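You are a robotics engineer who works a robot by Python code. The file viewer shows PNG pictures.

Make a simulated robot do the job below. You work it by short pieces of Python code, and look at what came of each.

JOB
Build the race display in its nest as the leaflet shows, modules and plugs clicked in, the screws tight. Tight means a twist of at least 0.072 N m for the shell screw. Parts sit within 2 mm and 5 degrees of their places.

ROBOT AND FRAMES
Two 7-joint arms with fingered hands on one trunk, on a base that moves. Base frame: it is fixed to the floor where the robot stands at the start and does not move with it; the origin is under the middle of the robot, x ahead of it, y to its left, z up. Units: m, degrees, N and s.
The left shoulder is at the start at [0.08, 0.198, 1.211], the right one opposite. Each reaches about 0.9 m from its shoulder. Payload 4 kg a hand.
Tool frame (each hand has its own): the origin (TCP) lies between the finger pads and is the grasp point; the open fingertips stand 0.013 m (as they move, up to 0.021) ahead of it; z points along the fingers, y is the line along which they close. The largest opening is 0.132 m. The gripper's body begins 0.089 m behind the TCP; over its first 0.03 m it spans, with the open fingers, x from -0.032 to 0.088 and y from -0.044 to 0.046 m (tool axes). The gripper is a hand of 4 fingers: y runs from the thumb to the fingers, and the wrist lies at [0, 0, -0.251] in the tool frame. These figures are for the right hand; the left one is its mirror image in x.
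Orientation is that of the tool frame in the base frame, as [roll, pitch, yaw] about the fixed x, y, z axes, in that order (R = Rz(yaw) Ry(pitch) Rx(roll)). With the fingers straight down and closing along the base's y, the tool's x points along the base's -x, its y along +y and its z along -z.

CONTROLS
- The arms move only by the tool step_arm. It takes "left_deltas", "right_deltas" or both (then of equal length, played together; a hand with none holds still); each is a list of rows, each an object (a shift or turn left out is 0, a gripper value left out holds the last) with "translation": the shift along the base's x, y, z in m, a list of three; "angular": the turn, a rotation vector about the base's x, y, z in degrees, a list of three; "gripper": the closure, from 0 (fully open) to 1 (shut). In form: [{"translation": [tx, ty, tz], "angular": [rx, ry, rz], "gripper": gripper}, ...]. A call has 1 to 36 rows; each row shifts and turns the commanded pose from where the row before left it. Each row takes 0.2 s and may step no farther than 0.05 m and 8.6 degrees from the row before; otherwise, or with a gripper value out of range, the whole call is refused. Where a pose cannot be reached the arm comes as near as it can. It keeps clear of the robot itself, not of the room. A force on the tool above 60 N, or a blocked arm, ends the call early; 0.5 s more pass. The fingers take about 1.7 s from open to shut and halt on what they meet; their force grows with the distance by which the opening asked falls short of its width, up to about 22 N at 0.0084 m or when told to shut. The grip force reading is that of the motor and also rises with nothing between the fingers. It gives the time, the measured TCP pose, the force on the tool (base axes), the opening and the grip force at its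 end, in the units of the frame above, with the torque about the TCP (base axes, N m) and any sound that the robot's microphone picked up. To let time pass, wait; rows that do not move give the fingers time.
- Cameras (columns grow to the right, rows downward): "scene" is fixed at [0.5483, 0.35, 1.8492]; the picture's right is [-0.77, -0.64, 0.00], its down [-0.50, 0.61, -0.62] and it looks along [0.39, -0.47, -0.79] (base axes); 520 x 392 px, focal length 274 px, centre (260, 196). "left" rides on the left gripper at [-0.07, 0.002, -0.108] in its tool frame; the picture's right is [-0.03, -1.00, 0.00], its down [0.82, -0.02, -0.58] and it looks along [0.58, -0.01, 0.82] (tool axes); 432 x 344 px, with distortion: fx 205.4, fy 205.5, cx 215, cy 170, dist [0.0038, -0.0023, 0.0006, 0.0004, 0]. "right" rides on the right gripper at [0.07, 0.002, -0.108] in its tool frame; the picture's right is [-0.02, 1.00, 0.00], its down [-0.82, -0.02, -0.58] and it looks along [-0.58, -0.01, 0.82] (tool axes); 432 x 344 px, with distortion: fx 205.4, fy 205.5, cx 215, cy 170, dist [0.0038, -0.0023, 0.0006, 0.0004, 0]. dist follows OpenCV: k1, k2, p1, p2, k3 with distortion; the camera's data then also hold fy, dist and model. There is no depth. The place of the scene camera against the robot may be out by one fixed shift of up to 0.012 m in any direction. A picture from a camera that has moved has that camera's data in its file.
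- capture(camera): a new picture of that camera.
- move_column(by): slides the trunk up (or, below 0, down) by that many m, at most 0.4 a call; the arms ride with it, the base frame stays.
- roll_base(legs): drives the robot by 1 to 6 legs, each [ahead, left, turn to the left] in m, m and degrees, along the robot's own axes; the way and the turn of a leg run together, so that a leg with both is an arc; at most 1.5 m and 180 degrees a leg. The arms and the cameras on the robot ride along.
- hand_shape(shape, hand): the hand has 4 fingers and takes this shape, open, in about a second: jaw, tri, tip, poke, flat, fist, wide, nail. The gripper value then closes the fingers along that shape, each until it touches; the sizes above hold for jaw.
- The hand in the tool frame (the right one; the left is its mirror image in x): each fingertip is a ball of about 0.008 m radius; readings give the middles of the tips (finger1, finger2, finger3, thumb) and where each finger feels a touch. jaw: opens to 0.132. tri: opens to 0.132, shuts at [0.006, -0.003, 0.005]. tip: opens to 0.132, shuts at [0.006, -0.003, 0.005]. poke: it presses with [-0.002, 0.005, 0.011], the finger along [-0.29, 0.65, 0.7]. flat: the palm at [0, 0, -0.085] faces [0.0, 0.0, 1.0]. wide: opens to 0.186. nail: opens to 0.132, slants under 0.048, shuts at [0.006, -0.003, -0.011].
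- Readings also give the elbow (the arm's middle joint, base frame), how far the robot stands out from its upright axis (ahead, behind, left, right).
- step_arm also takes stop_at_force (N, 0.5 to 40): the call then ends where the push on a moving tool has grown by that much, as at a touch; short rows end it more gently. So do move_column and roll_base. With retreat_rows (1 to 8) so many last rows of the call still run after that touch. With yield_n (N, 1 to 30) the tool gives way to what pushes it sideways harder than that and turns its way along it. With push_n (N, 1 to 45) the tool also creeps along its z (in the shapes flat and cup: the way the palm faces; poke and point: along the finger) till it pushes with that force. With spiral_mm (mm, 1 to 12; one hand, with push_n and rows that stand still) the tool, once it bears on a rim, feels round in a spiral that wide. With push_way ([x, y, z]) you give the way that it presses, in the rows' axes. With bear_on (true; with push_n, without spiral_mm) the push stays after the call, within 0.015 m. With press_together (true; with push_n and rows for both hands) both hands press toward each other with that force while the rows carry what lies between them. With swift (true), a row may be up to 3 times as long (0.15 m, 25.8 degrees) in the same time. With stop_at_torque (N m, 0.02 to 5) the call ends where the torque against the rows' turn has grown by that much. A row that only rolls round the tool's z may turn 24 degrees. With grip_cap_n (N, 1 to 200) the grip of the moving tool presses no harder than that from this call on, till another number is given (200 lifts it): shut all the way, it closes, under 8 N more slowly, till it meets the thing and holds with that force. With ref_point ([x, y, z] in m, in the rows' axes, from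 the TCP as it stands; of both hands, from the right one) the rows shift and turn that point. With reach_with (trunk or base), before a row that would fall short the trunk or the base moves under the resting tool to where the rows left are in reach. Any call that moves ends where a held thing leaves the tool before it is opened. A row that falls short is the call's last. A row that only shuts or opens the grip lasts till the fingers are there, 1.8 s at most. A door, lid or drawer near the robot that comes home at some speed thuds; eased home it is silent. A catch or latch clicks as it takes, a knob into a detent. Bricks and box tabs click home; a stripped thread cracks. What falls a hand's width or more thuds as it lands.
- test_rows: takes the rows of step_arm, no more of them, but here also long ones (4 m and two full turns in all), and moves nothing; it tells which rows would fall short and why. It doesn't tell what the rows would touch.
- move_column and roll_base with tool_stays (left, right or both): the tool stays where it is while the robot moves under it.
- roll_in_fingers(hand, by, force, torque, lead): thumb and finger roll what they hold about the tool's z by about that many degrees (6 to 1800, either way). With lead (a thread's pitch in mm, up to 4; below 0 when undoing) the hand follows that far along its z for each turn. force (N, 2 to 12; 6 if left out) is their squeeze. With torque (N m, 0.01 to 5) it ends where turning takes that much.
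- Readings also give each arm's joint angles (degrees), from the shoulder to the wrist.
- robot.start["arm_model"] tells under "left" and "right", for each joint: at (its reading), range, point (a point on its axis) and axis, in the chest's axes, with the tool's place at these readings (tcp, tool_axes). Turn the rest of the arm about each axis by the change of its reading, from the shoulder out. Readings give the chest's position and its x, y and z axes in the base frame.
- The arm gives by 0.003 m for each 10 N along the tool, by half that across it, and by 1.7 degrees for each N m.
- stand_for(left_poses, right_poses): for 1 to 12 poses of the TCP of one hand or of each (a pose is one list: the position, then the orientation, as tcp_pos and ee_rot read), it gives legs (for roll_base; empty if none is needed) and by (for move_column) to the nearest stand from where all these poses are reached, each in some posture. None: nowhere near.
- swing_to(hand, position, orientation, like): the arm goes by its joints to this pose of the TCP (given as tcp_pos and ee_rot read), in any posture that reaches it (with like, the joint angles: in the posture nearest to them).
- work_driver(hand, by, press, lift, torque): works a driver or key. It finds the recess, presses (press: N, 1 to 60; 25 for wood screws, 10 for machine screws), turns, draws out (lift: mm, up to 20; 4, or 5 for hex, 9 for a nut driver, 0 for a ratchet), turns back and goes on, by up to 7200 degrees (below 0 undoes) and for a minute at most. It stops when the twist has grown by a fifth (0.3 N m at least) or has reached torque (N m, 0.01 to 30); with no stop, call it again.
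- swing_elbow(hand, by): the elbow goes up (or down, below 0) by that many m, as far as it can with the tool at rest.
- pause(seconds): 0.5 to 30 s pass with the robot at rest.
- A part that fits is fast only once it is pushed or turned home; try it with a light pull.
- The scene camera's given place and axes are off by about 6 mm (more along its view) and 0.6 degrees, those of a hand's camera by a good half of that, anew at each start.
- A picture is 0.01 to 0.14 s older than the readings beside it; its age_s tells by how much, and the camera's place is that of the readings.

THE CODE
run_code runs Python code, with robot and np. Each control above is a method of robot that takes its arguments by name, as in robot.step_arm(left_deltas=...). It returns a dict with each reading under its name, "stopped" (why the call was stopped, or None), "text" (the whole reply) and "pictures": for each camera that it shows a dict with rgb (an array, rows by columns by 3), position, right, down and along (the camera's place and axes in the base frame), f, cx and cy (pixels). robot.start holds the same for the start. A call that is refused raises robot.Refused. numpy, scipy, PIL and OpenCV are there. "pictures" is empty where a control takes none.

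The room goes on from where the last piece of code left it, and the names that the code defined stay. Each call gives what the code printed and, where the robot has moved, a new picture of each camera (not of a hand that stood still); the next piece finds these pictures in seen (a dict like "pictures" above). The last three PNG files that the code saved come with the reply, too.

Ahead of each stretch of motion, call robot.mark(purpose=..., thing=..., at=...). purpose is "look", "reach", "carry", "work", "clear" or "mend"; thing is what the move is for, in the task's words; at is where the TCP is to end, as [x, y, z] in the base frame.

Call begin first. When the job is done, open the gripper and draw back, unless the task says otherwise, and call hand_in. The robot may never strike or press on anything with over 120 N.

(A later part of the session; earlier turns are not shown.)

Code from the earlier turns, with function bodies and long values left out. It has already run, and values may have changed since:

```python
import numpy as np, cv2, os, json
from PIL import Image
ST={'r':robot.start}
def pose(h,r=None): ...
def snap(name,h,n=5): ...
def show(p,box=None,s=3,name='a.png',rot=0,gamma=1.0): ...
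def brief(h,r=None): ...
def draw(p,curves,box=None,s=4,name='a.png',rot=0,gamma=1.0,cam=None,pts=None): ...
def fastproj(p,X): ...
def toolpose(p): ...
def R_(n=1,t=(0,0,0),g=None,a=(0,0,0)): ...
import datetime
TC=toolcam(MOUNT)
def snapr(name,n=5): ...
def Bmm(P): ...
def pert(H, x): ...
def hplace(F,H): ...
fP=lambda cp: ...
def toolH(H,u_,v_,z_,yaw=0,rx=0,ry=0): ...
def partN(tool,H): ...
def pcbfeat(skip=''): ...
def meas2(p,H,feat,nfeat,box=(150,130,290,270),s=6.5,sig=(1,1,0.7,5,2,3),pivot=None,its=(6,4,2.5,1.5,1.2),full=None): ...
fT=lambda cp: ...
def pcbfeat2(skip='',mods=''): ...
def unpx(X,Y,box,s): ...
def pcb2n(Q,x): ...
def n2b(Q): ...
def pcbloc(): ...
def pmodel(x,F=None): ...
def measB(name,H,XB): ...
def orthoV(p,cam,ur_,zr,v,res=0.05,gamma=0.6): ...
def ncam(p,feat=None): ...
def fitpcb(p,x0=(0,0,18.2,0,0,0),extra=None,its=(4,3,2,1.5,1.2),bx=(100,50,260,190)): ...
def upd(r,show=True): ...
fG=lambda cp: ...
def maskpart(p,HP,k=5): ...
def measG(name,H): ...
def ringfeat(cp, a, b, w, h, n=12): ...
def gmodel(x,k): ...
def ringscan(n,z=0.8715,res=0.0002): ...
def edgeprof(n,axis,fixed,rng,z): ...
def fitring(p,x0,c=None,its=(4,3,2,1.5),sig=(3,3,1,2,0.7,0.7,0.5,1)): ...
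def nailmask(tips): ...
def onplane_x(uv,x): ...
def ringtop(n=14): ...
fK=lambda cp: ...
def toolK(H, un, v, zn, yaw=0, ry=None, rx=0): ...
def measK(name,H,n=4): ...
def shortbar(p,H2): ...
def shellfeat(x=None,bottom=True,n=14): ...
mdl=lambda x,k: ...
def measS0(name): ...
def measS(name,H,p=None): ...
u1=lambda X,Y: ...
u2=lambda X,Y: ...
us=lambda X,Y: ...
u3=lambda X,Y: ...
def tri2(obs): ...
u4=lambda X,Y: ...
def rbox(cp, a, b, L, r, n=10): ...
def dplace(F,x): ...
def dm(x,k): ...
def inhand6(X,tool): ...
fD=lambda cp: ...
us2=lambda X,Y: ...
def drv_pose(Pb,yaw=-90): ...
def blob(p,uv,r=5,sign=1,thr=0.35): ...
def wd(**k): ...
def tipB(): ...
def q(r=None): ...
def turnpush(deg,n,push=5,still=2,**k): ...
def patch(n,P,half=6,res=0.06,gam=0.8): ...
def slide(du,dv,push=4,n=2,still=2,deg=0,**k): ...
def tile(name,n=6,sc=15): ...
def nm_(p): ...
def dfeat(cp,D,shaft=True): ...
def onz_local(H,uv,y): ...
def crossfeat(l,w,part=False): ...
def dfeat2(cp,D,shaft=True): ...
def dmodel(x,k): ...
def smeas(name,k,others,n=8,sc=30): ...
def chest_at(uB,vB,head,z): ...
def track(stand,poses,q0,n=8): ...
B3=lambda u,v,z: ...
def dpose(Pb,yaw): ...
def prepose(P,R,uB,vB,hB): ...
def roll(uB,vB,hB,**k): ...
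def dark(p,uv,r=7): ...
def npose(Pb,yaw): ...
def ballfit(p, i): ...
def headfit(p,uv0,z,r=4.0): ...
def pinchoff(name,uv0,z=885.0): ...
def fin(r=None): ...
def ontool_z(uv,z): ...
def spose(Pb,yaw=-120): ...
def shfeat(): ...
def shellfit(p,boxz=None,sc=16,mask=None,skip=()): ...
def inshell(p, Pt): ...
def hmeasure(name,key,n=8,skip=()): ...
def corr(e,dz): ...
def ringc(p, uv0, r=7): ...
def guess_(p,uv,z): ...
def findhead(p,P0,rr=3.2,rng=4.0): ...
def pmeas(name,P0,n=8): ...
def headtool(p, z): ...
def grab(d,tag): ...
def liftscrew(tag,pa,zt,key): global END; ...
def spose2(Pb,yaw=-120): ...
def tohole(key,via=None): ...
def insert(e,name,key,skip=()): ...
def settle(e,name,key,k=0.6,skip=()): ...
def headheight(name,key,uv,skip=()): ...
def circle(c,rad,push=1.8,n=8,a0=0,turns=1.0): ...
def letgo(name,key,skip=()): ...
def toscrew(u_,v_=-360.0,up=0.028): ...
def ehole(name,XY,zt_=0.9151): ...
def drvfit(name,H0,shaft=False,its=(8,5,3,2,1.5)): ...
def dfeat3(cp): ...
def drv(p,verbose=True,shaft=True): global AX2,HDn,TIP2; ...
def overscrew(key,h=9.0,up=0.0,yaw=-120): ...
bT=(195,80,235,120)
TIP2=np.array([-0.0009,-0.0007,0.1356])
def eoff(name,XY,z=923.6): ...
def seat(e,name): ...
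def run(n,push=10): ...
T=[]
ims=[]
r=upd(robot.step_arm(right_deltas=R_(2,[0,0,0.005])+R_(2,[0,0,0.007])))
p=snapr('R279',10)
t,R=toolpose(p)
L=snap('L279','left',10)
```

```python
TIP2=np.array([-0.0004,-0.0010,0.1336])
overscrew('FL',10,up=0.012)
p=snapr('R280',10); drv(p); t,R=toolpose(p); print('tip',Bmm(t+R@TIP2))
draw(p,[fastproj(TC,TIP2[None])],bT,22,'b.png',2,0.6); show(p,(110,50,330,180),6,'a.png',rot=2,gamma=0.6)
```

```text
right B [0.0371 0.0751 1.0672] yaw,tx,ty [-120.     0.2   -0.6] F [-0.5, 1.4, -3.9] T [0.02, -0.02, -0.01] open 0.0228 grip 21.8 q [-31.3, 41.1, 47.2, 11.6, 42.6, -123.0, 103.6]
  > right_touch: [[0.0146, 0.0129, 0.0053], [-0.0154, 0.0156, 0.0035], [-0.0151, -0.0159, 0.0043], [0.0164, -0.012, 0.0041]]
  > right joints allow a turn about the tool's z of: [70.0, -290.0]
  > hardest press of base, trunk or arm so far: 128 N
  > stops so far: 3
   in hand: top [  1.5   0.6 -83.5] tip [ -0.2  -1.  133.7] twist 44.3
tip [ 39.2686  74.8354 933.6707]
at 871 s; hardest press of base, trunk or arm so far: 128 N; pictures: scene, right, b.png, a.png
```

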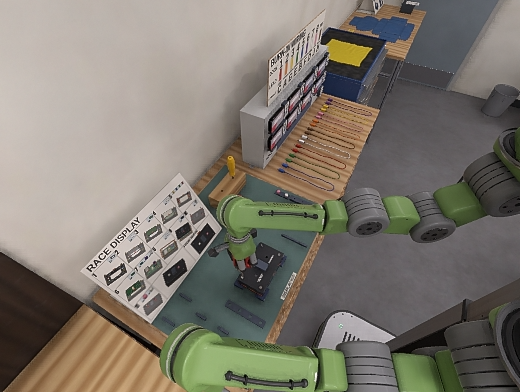

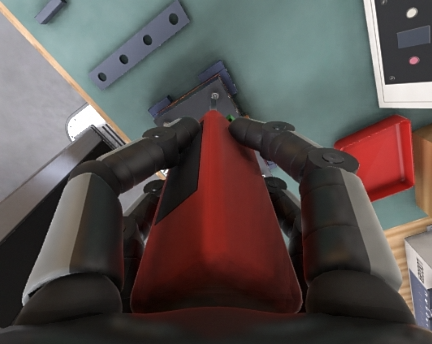

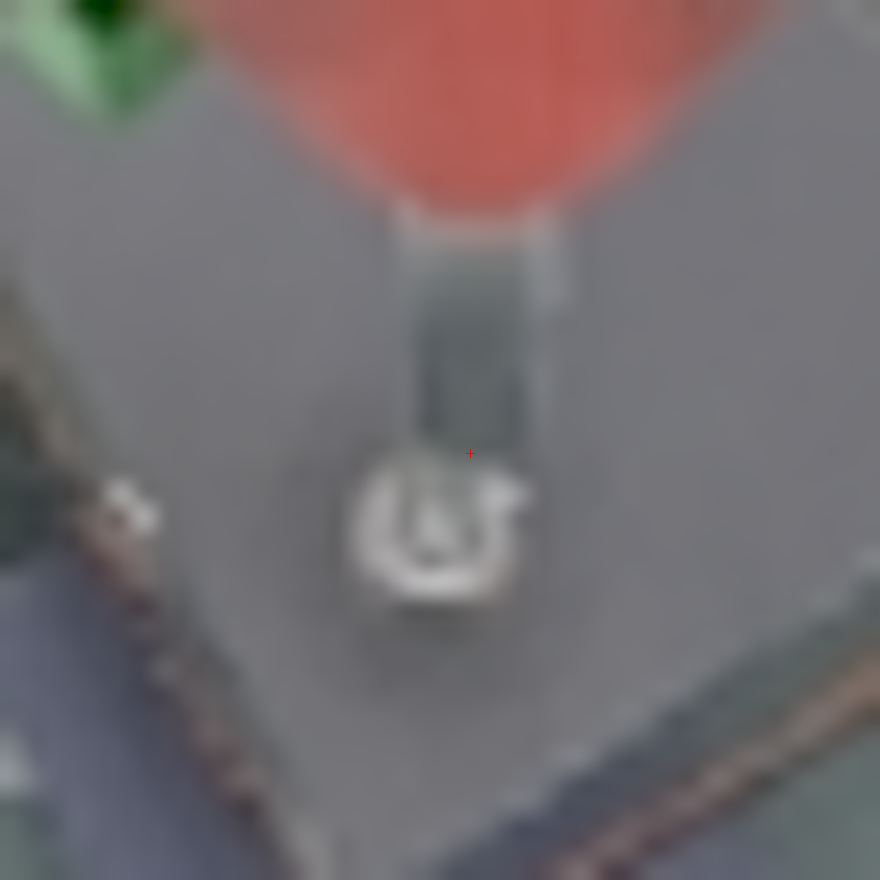

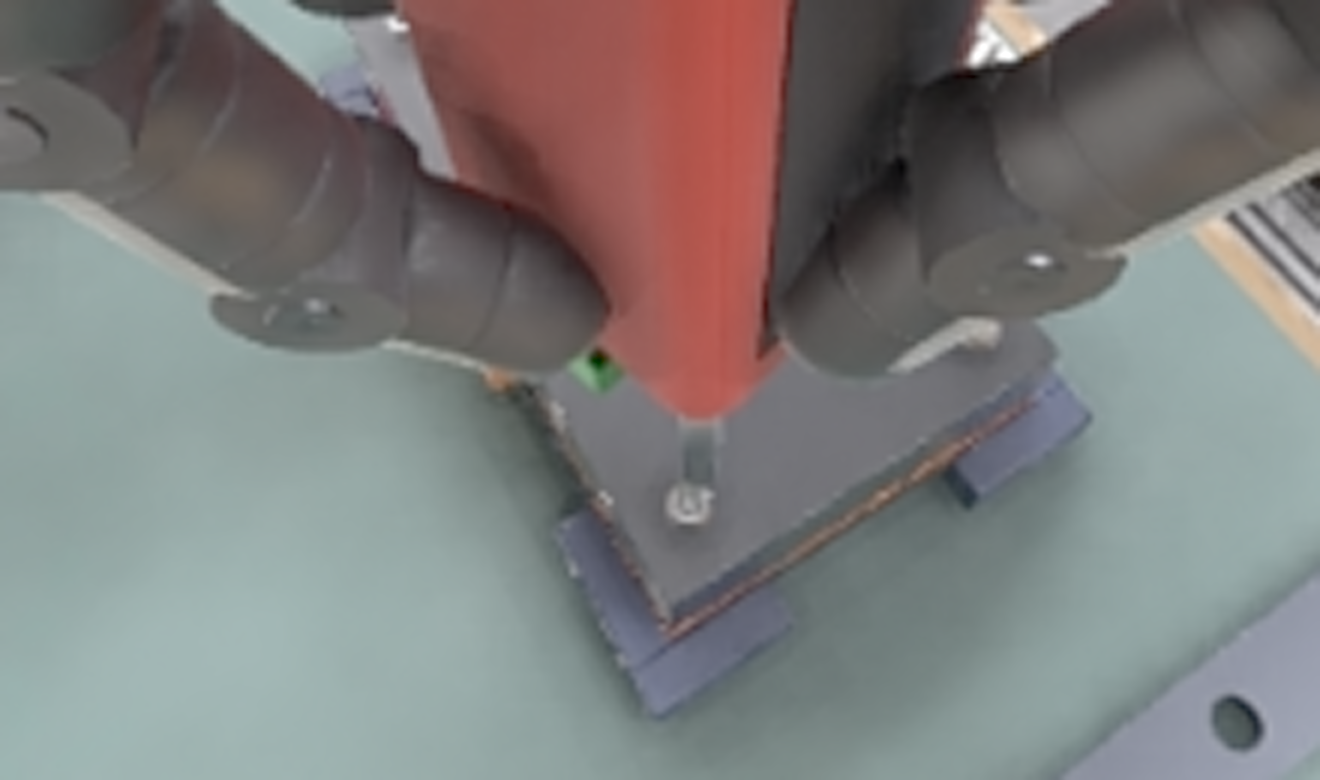

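```python
print(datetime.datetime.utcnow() if hasattr(datetime,'datetime') else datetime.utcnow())
brief('right')
TIP2=np.array([-0.0002,-0.0013,0.1337])
e=eoff('R280',(433,527))
seat(e,'R281')
```

```text
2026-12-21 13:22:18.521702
right B [0.0371 0.0751 1.0672] yaw,tx,ty [-120.     0.2   -0.6] F [-0.5, 1.4, -3.9] T [0.02, -0.02, -0.01] open 0.0228 grip 21.8 q [-31.3, 41.1, 47.2, 11.6, 42.6, -123.0, 103.6]
   head [ 41.6  74.7 923.6] tip rel. [-2.58  0.24 10.05]
tip [ 41.6  74.8 924.9] ang [-120.     0.5   -0.6] F [-0.1, -0.2, 1.0] [-0.6, 0.02, -0.27] T [0.03, 0.13, 0.0] | None None
   cam tip [ 43.3  75.1 924.8]
at 873 s; hardest press of base, trunk or arm so far: 128 N; pictures: scene, right, a.png
```

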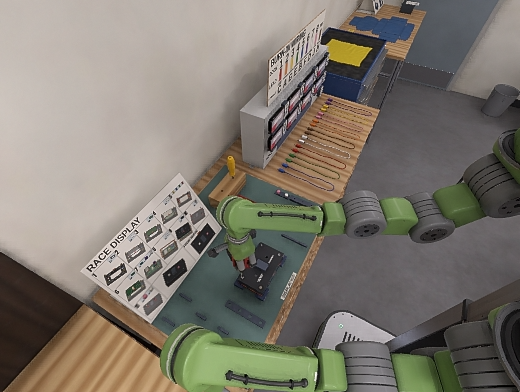

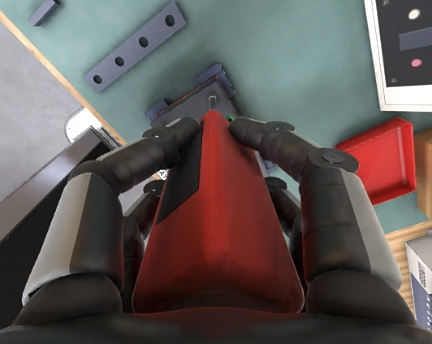

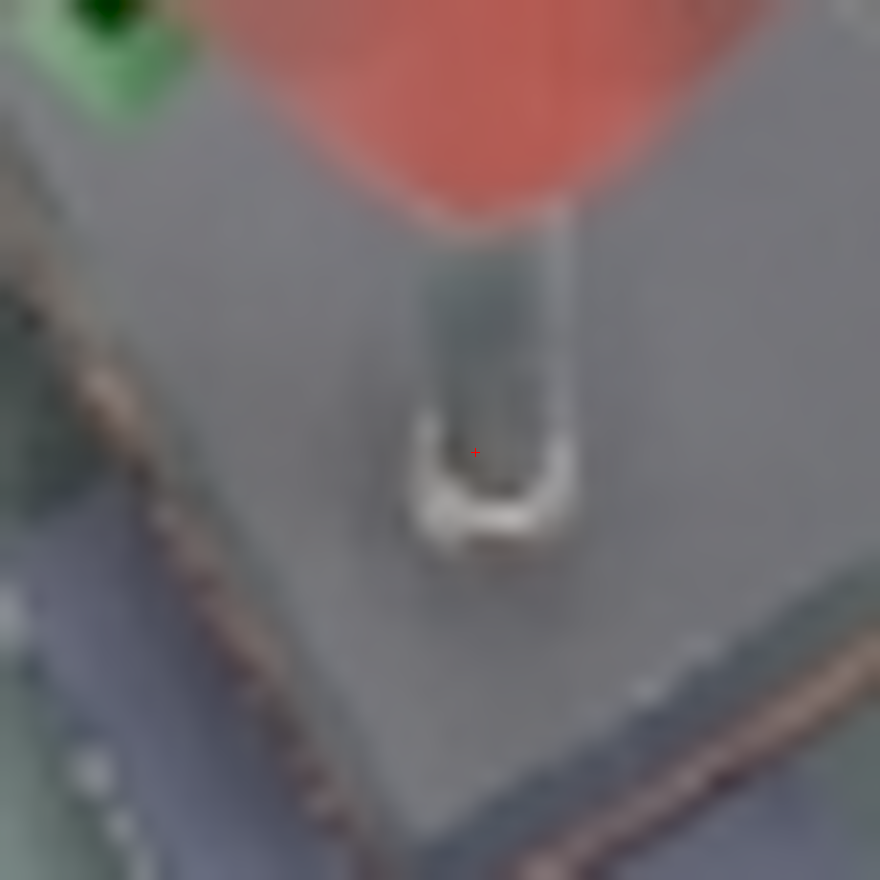

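```python
def drive(du,dv,push=13,n=22):
    z0=tipB()[2]
    r=upd(robot.step_arm(right_deltas=R_(2,[du/2000,dv/2000,0])+R_(n),push_n=push)); q(); print('   t',r['time'],'went %.1f'%(z0-tipB()[2]),[l for l in r['text'].split('\n') if not l.startswith(('left_','right','chest','trunk','stands','robot','time','hardest','stops'))])
def ease(n=3):
    for i in range(n):
        r=upd(robot.pause(seconds=0.5)); q()
    F=ST['r']['right_mean force'][2]+3.2
    r=upd(robot.step_arm(right_deltas=R_(1,[0,0,(F-1)*0.0006])+R_(2))); q()
drive(-1.5,0.0); ease(2)
p=snapr('R282',5); drv(p); t,R=toolpose(p); print('   cam tip',Bmm(t+R@TIP2).round(1))
Image.fromarray(draw(p,[fastproj(TC,TIP2[None])],bT,22,None,2,0.6)).save('a.png')
```

```text
tip [ 41.2  76.7 920.4] ang [-119.8    0.5   -1. ] F [0.7, -0.7, 9.2] [-0.42, -0.31, 8.97] T [-0.01, 0.01, -0.02] | None None
   t 878.2 went 4.5 []
tip [ 41.2  76.6 920.2] ang [-119.9    0.5   -0.9] F [0.9, 0.3, 4.7] [-0.29, 0.07, 10.34] T [-0.05, 0.11, 0.01] | None None
tip [ 41.2  76.6 920.2] ang [-119.9    0.5   -0.9] F [1.7, 0.6, 1.5] [-0.46, -0.16, 10.45] T [0.0, 0.11, -0.03] | None None
tip [ 39.7  75.1 921.6] ang [-119.8    0.2   -0.6] F [1.3, -0.4, -1.1] [0.63, -0.38, 0.82] T [0.06, -0.1, 0.0] | None None
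   in hand: top [  1.    0.2 -83.5] tip [  0.6  -0.5 133.7] twist 44.1
   cam tip [ 41.7  74.4 921.3]
at 881 s; hardest press of base, trunk or arm so far: 128 N; pictures: scene, right, a.png
```

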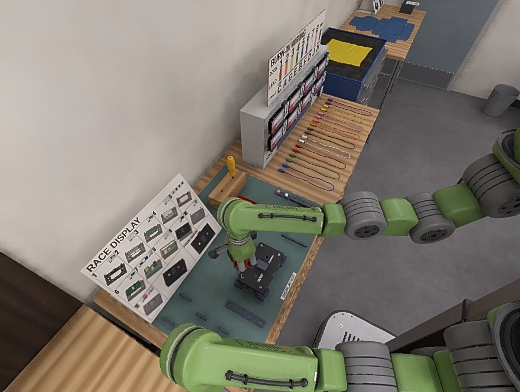

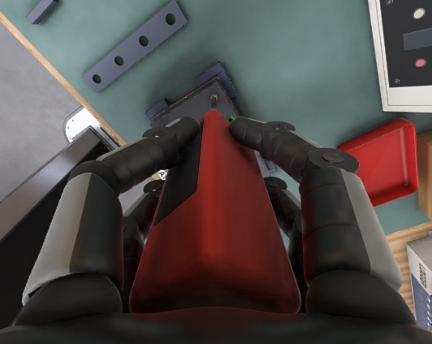

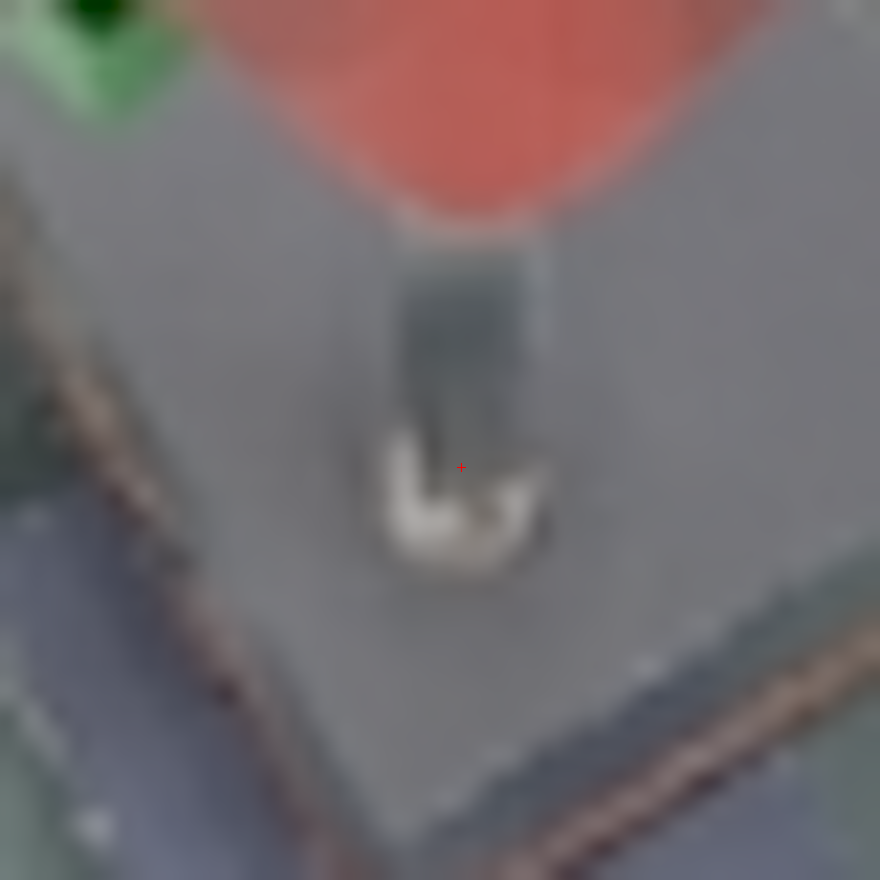

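```python
def twist(deg,n,push=4,T=0.1,still=1):
    t,R=pose('right'); rows=R_(n,a=(0,0,deg/n))+R_(still)
    r=upd(robot.step_arm(right_deltas=rows,push_n=push,ref_point=[float(x) for x in R@TIP2],stop_at_torque=T)); q(r); return r
r=twist(-40,10,4,0.1)
for i in range(2):
    r=upd(robot.pause(seconds=0.5)); q()
p=snapr('R283',5); drv(p); t,R=toolpose(p); print('   cam tip',Bmm(t+R@TIP2).round(1))
Image.fromarray(draw(p,[fastproj(TC,TIP2[None])],bT,22,None,2,0.6)).save('a.png')
```

```text
STOPPED: stopped in row 11 (right hand): the torque grew by the amount asked; the commanded pose is now the measured one
tip [ 41.7  74.9 920.2] ang [-154.4   -0.4   -0.5] F [-0.1, 0.6, -1.7] None T [0.01, 0.02, 0.05] | stopped in row 11 (right hand): the torque grew by the amount asked; the commanded pose is now the measured one None
tip [ 41.9  75.3 920.3] ang [-154.5   -0.2   -0.7] F [-0.4, 0.1, -2.7] [0.16, 0.26, -2.24] T [0.04, -0.01, 0.01] | None None
tip [ 42.   75.2 920.3] ang [-154.5   -0.2   -0.7] F [0.7, 0.8, -3.1] [-0.06, 0.03, -2.96] T [0.01, 0.0, 0.03] | None None
   in hand: top [  1.3   0.8 -83.4] tip [  0.4  -1.7 133.8] twist 44.2
   cam tip [ 42.5  75.1 920.6]
at 885 s; hardest press of base, trunk or arm so far: 128 N; pictures: scene, right, a.png
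```

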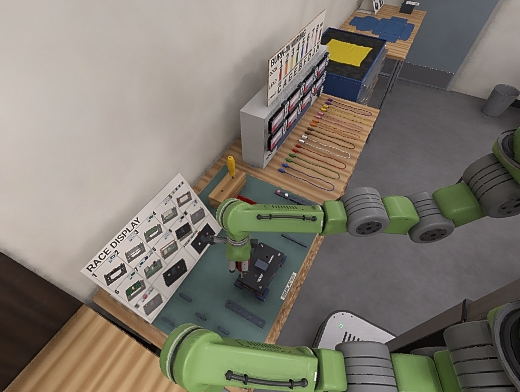

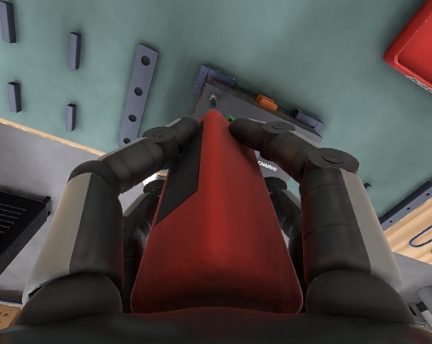

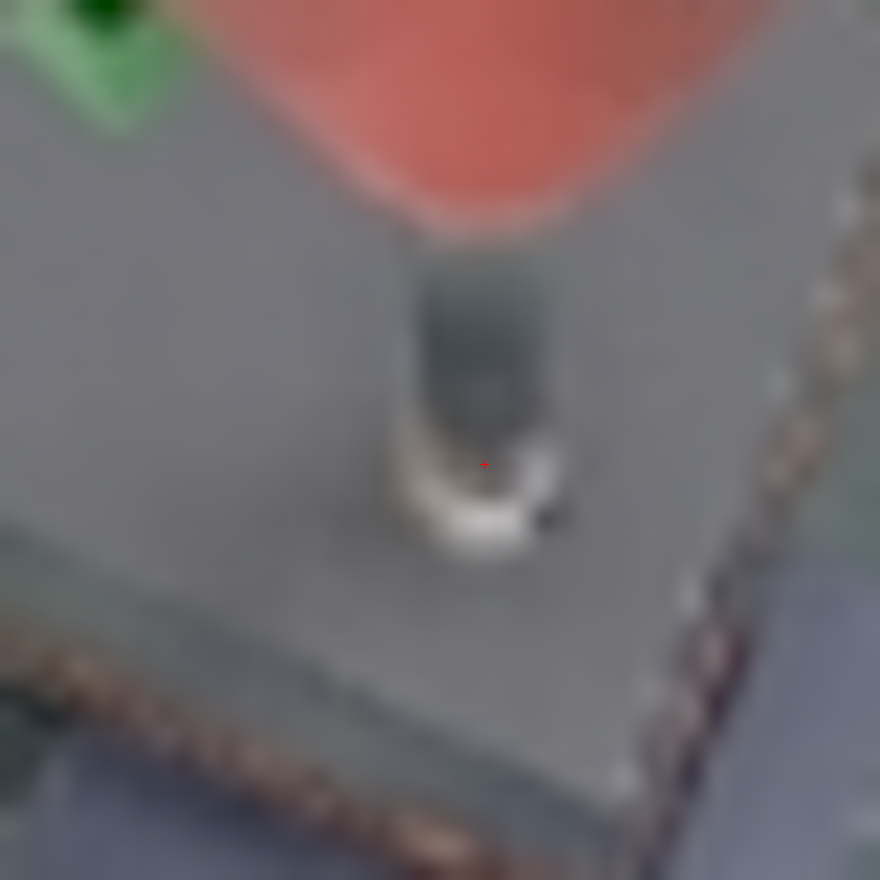

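```python
r=upd(robot.step_arm(right_deltas=R_(2),push_n=4.5)); q()
r=twist(-16,8,4.5,0.13,2); brief('right')
```

```text
tip [ 41.7  76.6 919.9] ang [-154.5   -0.3   -0.8] F [0.0, 0.0, 2.2] [-0.19, -0.4, -0.29] T [-0.07, 0.0, 0.05] | None None
STOPPED: stopped in row 3 (right hand): the torque grew by the amount asked; the commanded pose is now the measured one
tip [ 41.4  77.1 920.9] ang [-155.7   -0.6   -0.7] F [-0.6, 0.3, 1.1] None T [0.02, 0.02, 0.03] | stopped in row 3 (right hand): the torque grew by the amount asked; the commanded pose is now the measured one None
right B [0.0401 0.0767 1.0547] yaw,tx,ty [-155.7   -0.6   -0.7] F [-0.6, 0.3, 1.1] T [0.02, 0.02, 0.03] open 0.0228 grip 22.1 q [-31.6, 43.7, 46.3, 6.4, 39.1, -118.3, 136.8]
at 886 s; hardest press of base, trunk or arm so far: 128 N; pictures: scene
```

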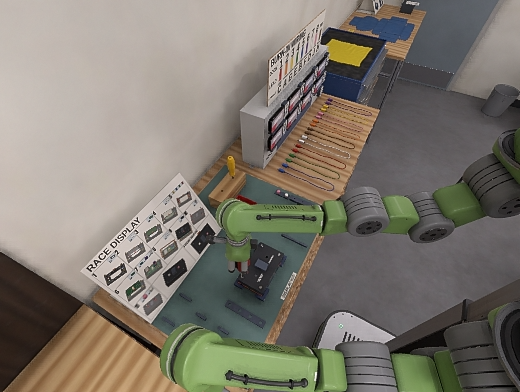

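```python
TIP2=np.array([0.0003,-0.0011,0.1337])
overscrew('NL',10,up=0.022,yaw=-115)
p=snapr('R284',10); drv(p); t,R=toolpose(p); print('tip',Bmm(t+R@TIP2))
draw(p,[fastproj(TC,TIP2[None])],bT,22,'b.png',2,0.6); show(p,(130,30,350,160),6,'a.png',rot=2,gamma=0.6)
```

```text
right B [-0.0338  0.0743  1.0658] yaw,tx,ty [-115.5   -0.1   -0.5] F [0.2, 0.6, -2.7] T [0.01, -0.01, -0.02] open 0.0228 grip 21.8 q [-35.4, 19.2, 73.1, 11.9, 46.9, -130.5, 107.7]
  > right_touch: [[0.0152, 0.0137, 0.0051], [-0.0158, 0.0151, 0.004], [-0.015, -0.0159, 0.004], [0.0167, -0.012, 0.0022]]
  > right joints allow a turn about the tool's z of: [70.0, -300.0]
  > hardest press of base, trunk or arm so far: 128 N
  > stops so far: 3
   in hand: top [  1.4   0.7 -83.4] tip [ -0.2  -1.4 133.8] twist 44.1
tip [-32.6496  73.8949 932.3142]
at 889 s; hardest press of base, trunk or arm so far: 128 N; pictures: scene, right, b.png, a.png
```

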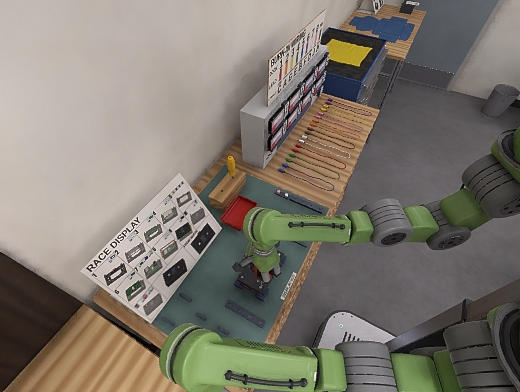

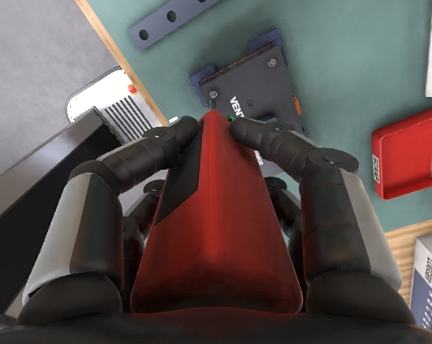

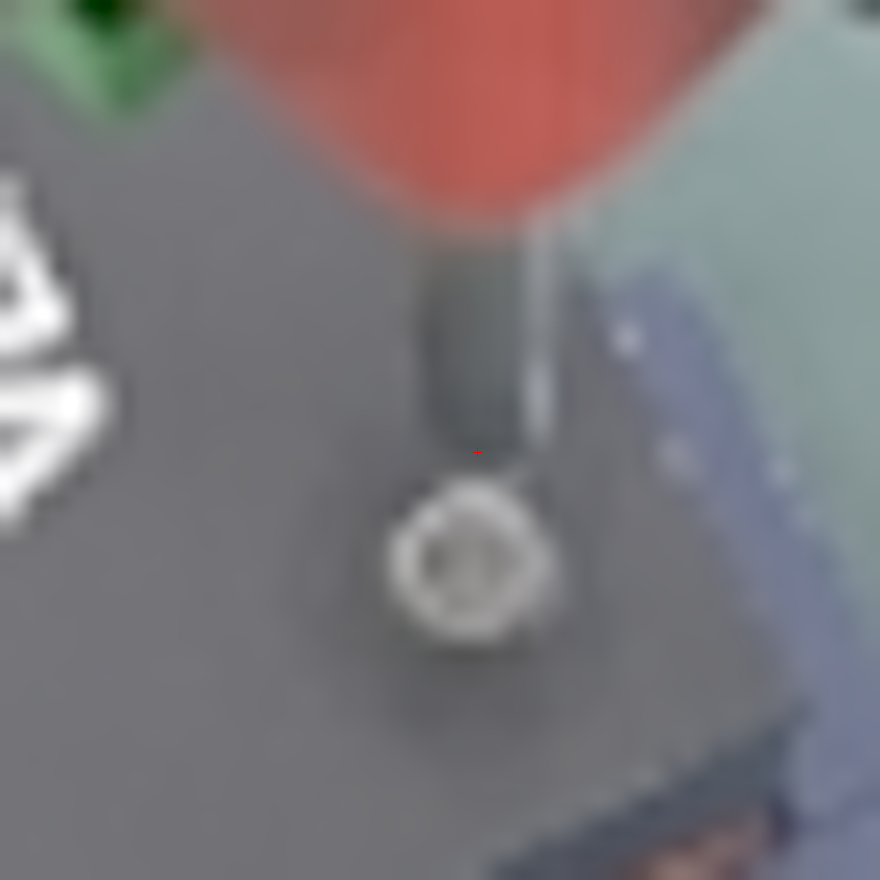

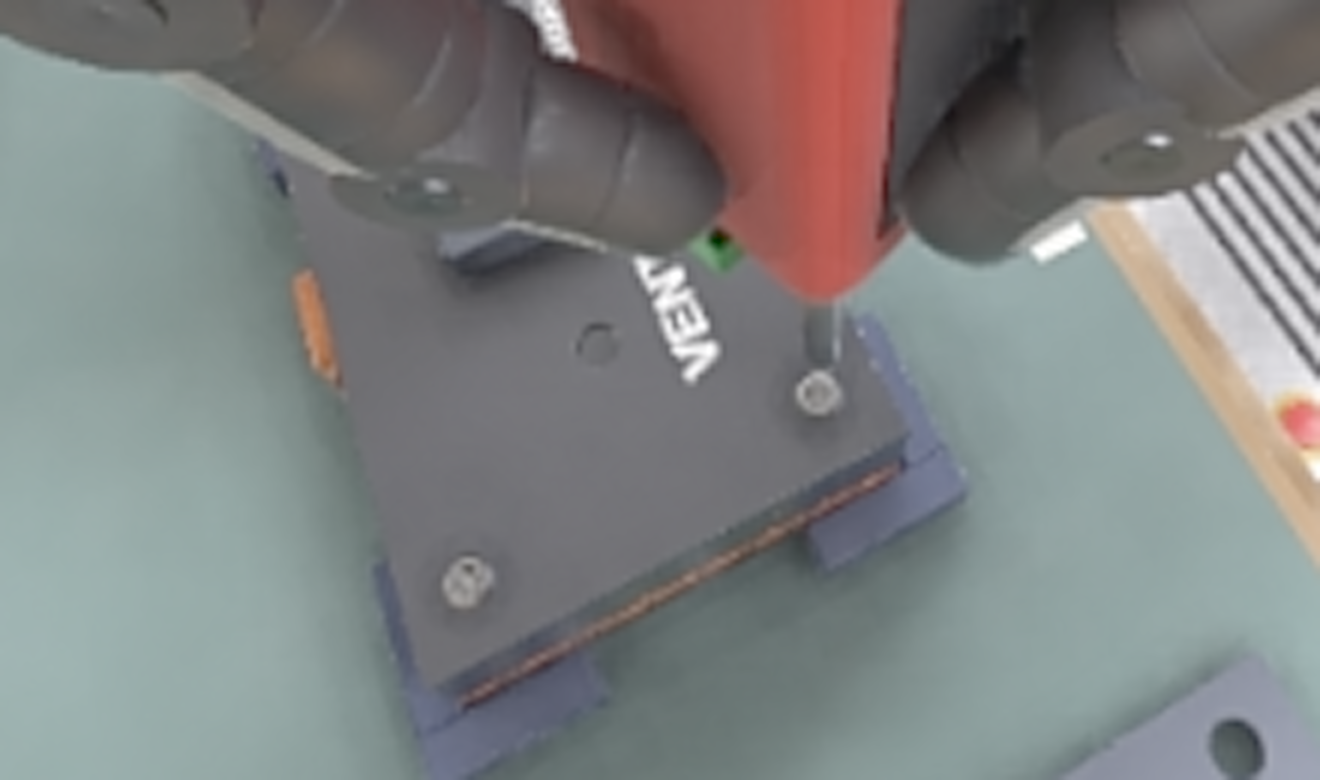

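```python
TIP2=np.array([-0.0002,-0.0018,0.1338])
e=eoff('R284',(470,561))
seat(e+np.array([0.7,0.5,0]),'R285')
```

```text
head [-30.8  76.6 923.6] tip rel. [-2.22 -2.48  8.68]
tip [-31.6  75.9 923.6] ang [-115.5    0.    -0.4] F [0.2, 0.6, 2.1] [-0.16, 0.06, -0.91] T [0.05, 0.04, 0.02] | None None
   cam tip [-31.   75.2 924.1]
at 891 s; hardest press of base, trunk or arm so far: 128 N; pictures: scene, right, a.png
```

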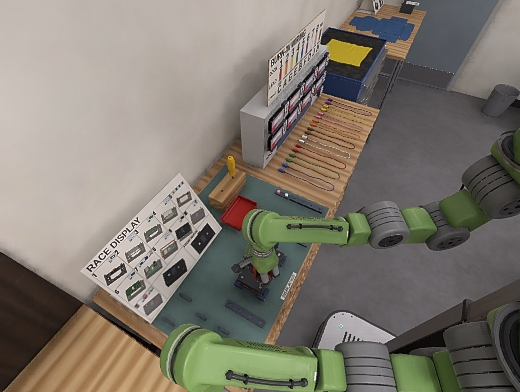

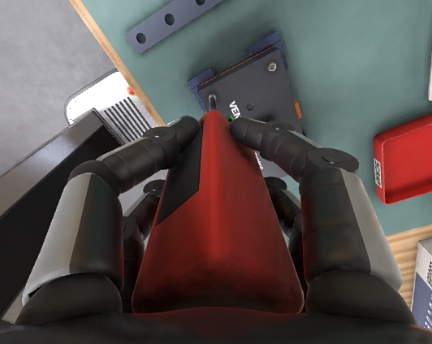

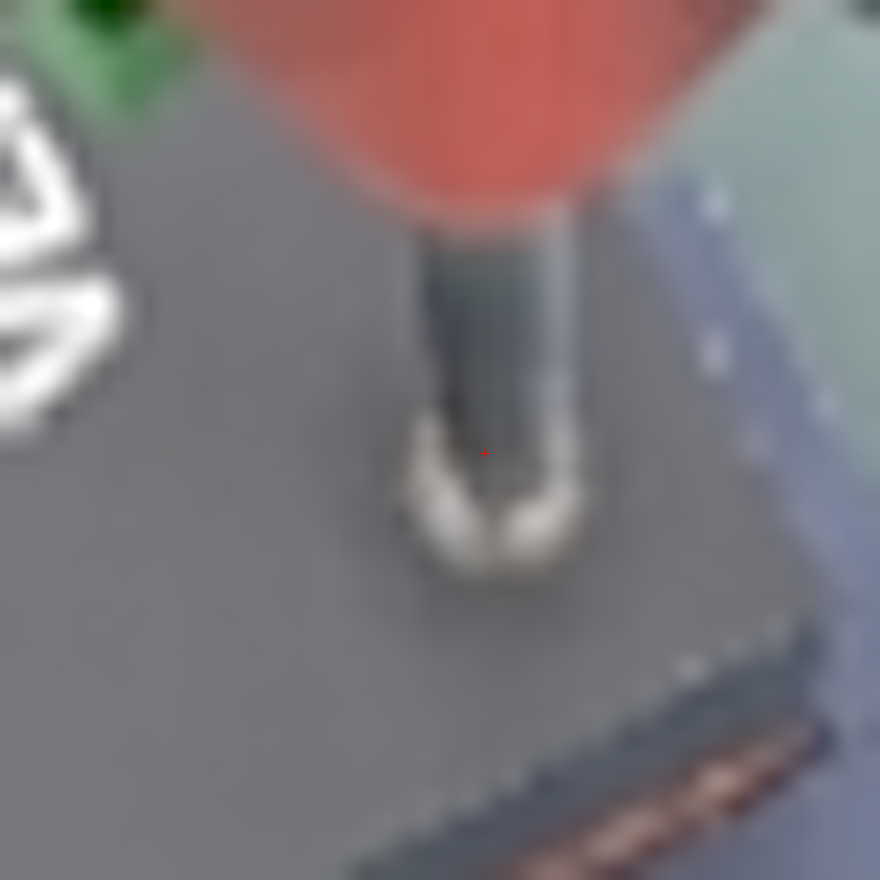

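```python
drive(-0.6,0.4,13,20); ease(1)
r=twist(-52,11,4,0.12,2)
p=snapr('R286',5); drv(p); t,R=toolpose(p); print('   cam tip',Bmm(t+R@TIP2).round(1)); brief('right')
Image.fromarray(draw(p,[fastproj(TC,TIP2[None])],bT,22,None,2,0.6)).save('a.png')
```

```text
tip [-31.6  76.6 920.2] ang [-115.1   -0.1   -0.7] F [-0.7, -0.3, 11.9] [-0.05, -0.27, 8.85] T [-0.05, 0.06, 0.06] | None None
   t 895.9 went 3.4 []
tip [-31.9  76.6 920.2] ang [-115.2   -0.1   -0.6] F [0.3, -1.0, 12.0] [-0.48, -0.08, 11.14] T [-0.01, 0.05, -0.03] | None None
tip [-32.2  75.6 921.8] ang [-115.4   -0.1   -0.5] F [0.4, 0.2, -3.3] [-0.31, -0.2, -2.34] T [0.02, 0.01, 0.0] | None None
tip [-32.4  77.1 919.5] ang [-167.5   -0.4   -0.3] F [-0.6, -0.4, 1.9] [-0.29, -0.39, 0.06] T [-0.04, -0.01, 0.02] | None None
   in hand: top [  1.6   0.9 -83.8] tip [ -0.4  -1.7 133.4] twist 44.0
   cam tip [-31.3  76.  920. ]
right B [-0.0325  0.0764  1.0533] yaw,tx,ty [-167.5   -0.4   -0.3] F [-0.6, -0.4, 1.9] T [-0.04, -0.01, 0.02] open 0.0233 grip 22.1 q [-35.5, 21.9, 75.0, 2.5, 42.3, -123.2, 155.2]
at 901 s; hardest press of base, trunk or arm so far: 128 N; pictures: scene, right, a.png
```

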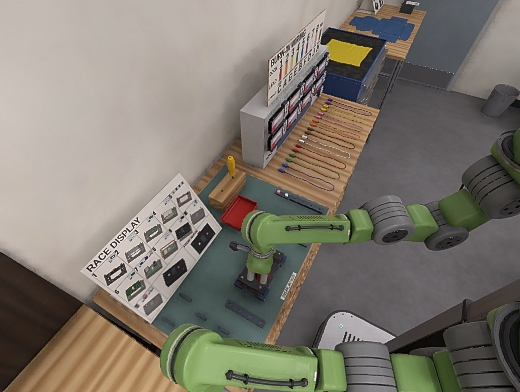

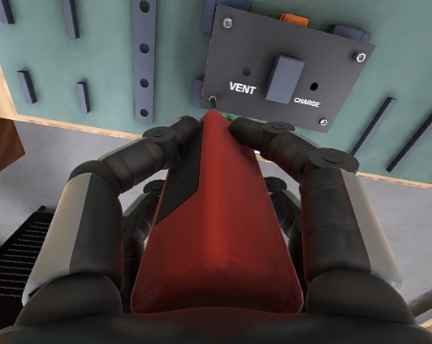

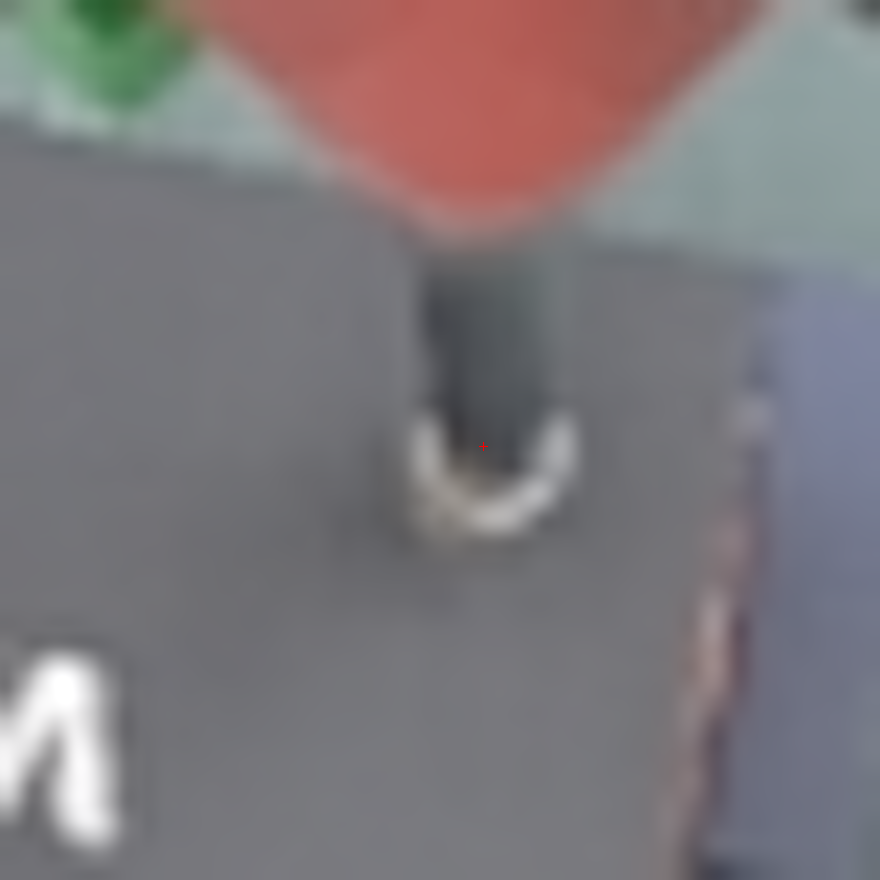

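```python
r=twist(-12,6,4.8,0.12,3); brief('right')
```

```text
STOPPED: stopped in row 5 (right hand): the torque grew by the amount asked; the commanded pose is now the measured one
tip [-31.6  77.1 920.4] ang [-175.1   -0.4   -0.1] F [-0.3, 0.8, -2.0] None T [0.07, 0.02, 0.07] | stopped in row 5 (right hand): the torque grew by the amount asked; the commanded pose is now the measured one None
right B [-0.0314  0.0764  1.0538] yaw,tx,ty [-175.1   -0.4   -0.1] F [-0.3, 0.8, -2.0] T [0.07, 0.02, 0.07] open 0.0233 grip 21.9 q [-35.3, 21.9, 75.9, 1.3, 42.1, -122.8, 162.7]
at 903 s; hardest press of base, trunk or arm so far: 128 N; pictures: scene, right
```

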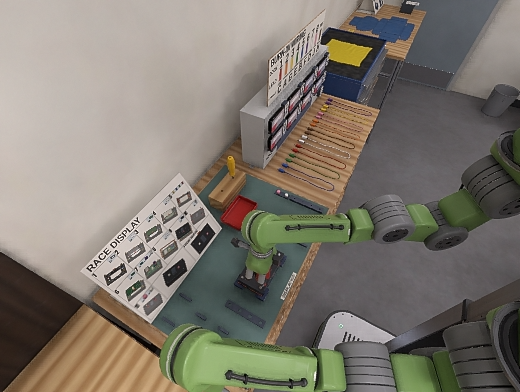

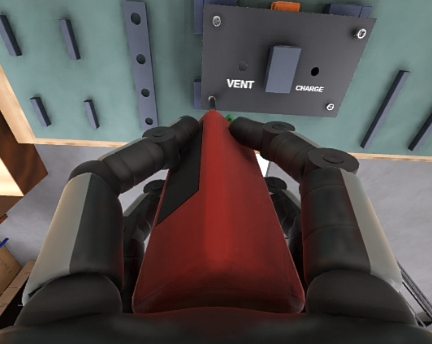

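```python
overscrew('FR',10,up=0.024,yaw=-105)
p=snapr('R287',10); drv(p); t,R=toolpose(p); print('tip',Bmm(t+R@TIP2))
draw(p,[fastproj(TC,TIP2[None])],bT,22,'b.png',2,0.6); show(p,(90,0,310,130),6,'a.png',rot=2,gamma=0.6)
```

```text
right B [ 0.0397 -0.0683  1.0677] yaw,tx,ty [-105.5    0.4   -0.9] F [-0.4, 0.1, -3.3] T [-0.01, -0.02, -0.02] open 0.023 grip 22.0 q [-17.8, 19.4, 71.5, 15.0, 48.7, -132.2, 81.5]
  > right_touch: [[0.0155, 0.0133, 0.005], [-0.0148, 0.0153, 0.004], [-0.0155, -0.0157, 0.0052], [0.0174, -0.0121, 0.0034]]
  > right joints allow a turn about the tool's z of: [90.0, -280.0]
  > hardest press of base, trunk or arm so far: 128 N
  > stops so far: 3
   in hand: top [  1.4   1.1 -83.4] tip [ -0.1  -2.  133.8] twist 44.0
tip [ 40.707  -66.9536 933.5041]
at 910 s; hardest press of base, trunk or arm so far: 128 N; pictures: scene, right, b.png, a.png
```

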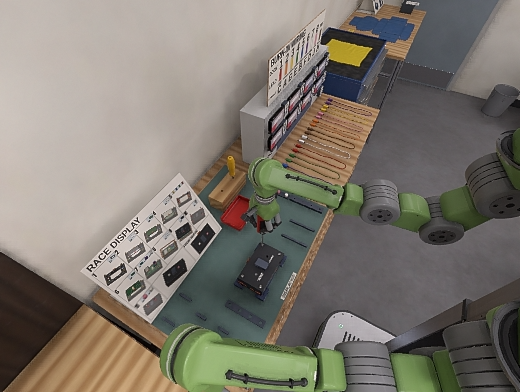

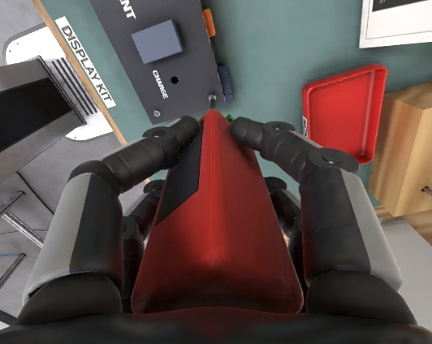

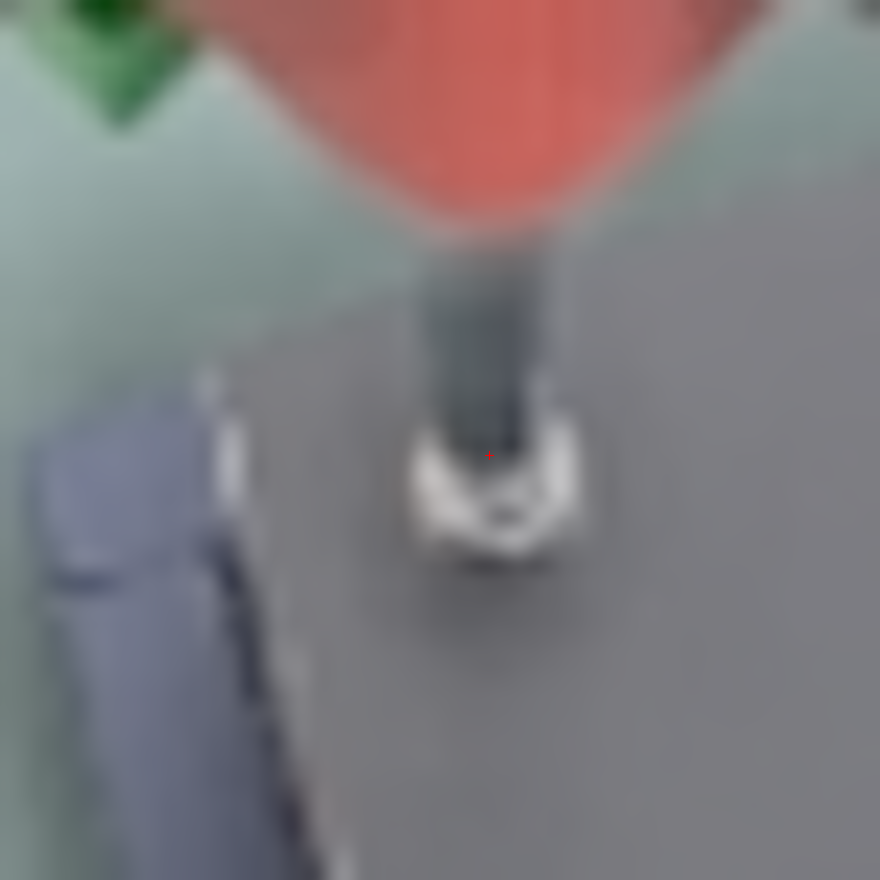

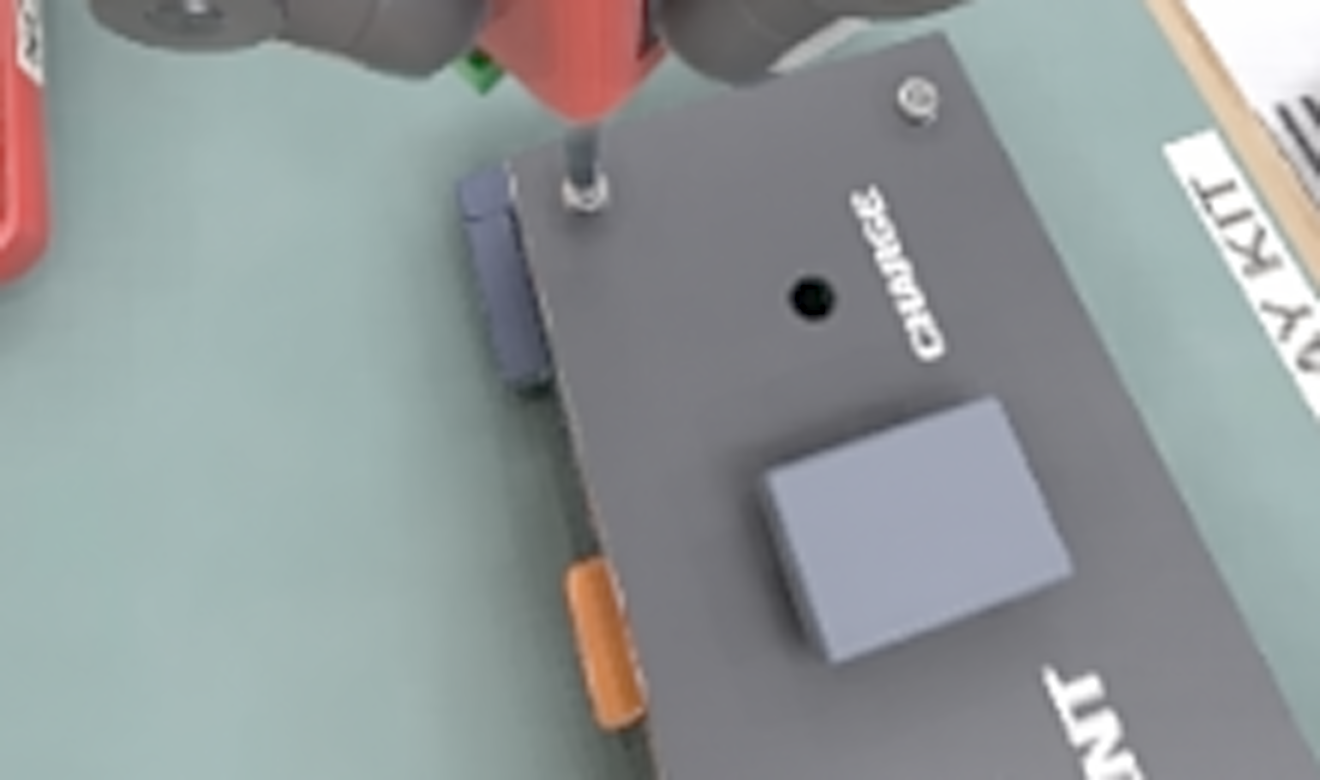

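```python
import inspect
print(tipB())
```

```text
[ 39.8922 -66.985  933.9017]
at 910 s; hardest press of base, trunk or arm so far: 128 N; pictures: none, as the robot has not moved
```

```python
e=eoff('R287',(497,473)); seat(e+[0.5,0,0],'R288')
```

```text
head [ 39.8 -68.5 923.6] tip rel. [0.87 1.59 9.9 ]
tip [ 38.3 -68.6 925.2] ang [-105.5    0.4   -1.2] F [1.1, 0.1, 1.1] [0.96, -0.09, -0.85] T [0.0, -0.11, -0.01] | None None
   cam tip [ 38.9 -68.1 925.5]
at 915 s; hardest press of base, trunk or arm so far: 128 N; pictures: scene, right, a.png
```

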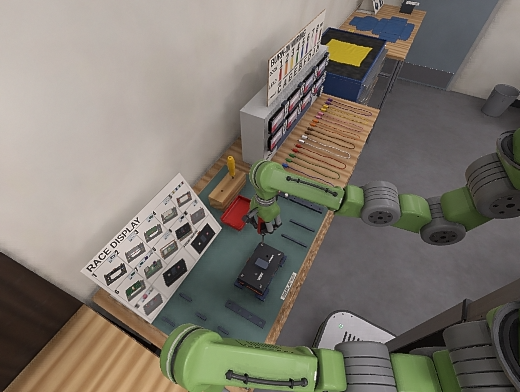

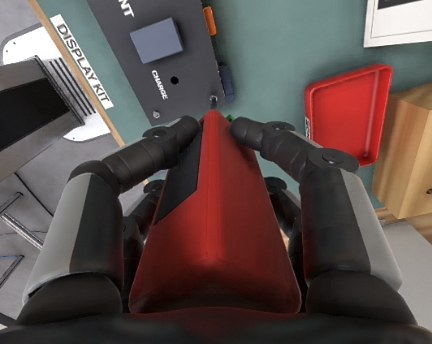

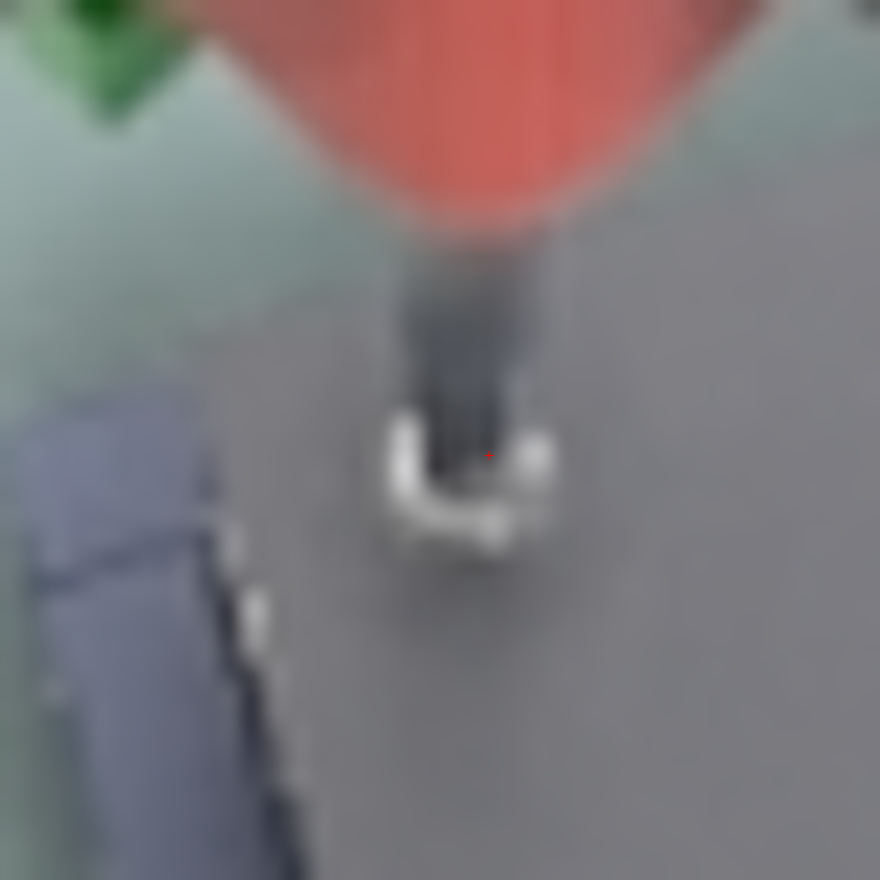

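```python
drive(0.3,0,13,20); ease(1)
p=snapr('R289',4); Image.fromarray(draw(p,[fastproj(TC,TIP2[None])],bT,22,None,2,0.6)).save('a.png')
```

```text
tip [ 39.1 -67.1 920.4] ang [-105.2    0.5   -1.3] F [1.4, -0.2, 3.2] [0.67, -0.31, 8.72] T [0.02, 0.02, -0.03] | None None
   t 920.5 went 4.8 []
tip [ 39.  -66.9 920.2] ang [-105.3    0.5   -1.3] F [1.1, 0.5, 1.4] [-0.17, -0.24, 9.84] T [-0.01, 0.05, 0.0] | None None
tip [ 38.9 -67.1 921.4] ang [-105.2    0.4   -1.1] F [0.7, 0.5, -2.6] [0.77, 0.47, -2.74] T [0.06, -0.04, -0.01] | None None
at 925 s; hardest press of base, trunk or arm so far: 128 N; pictures: scene, right, a.png
```

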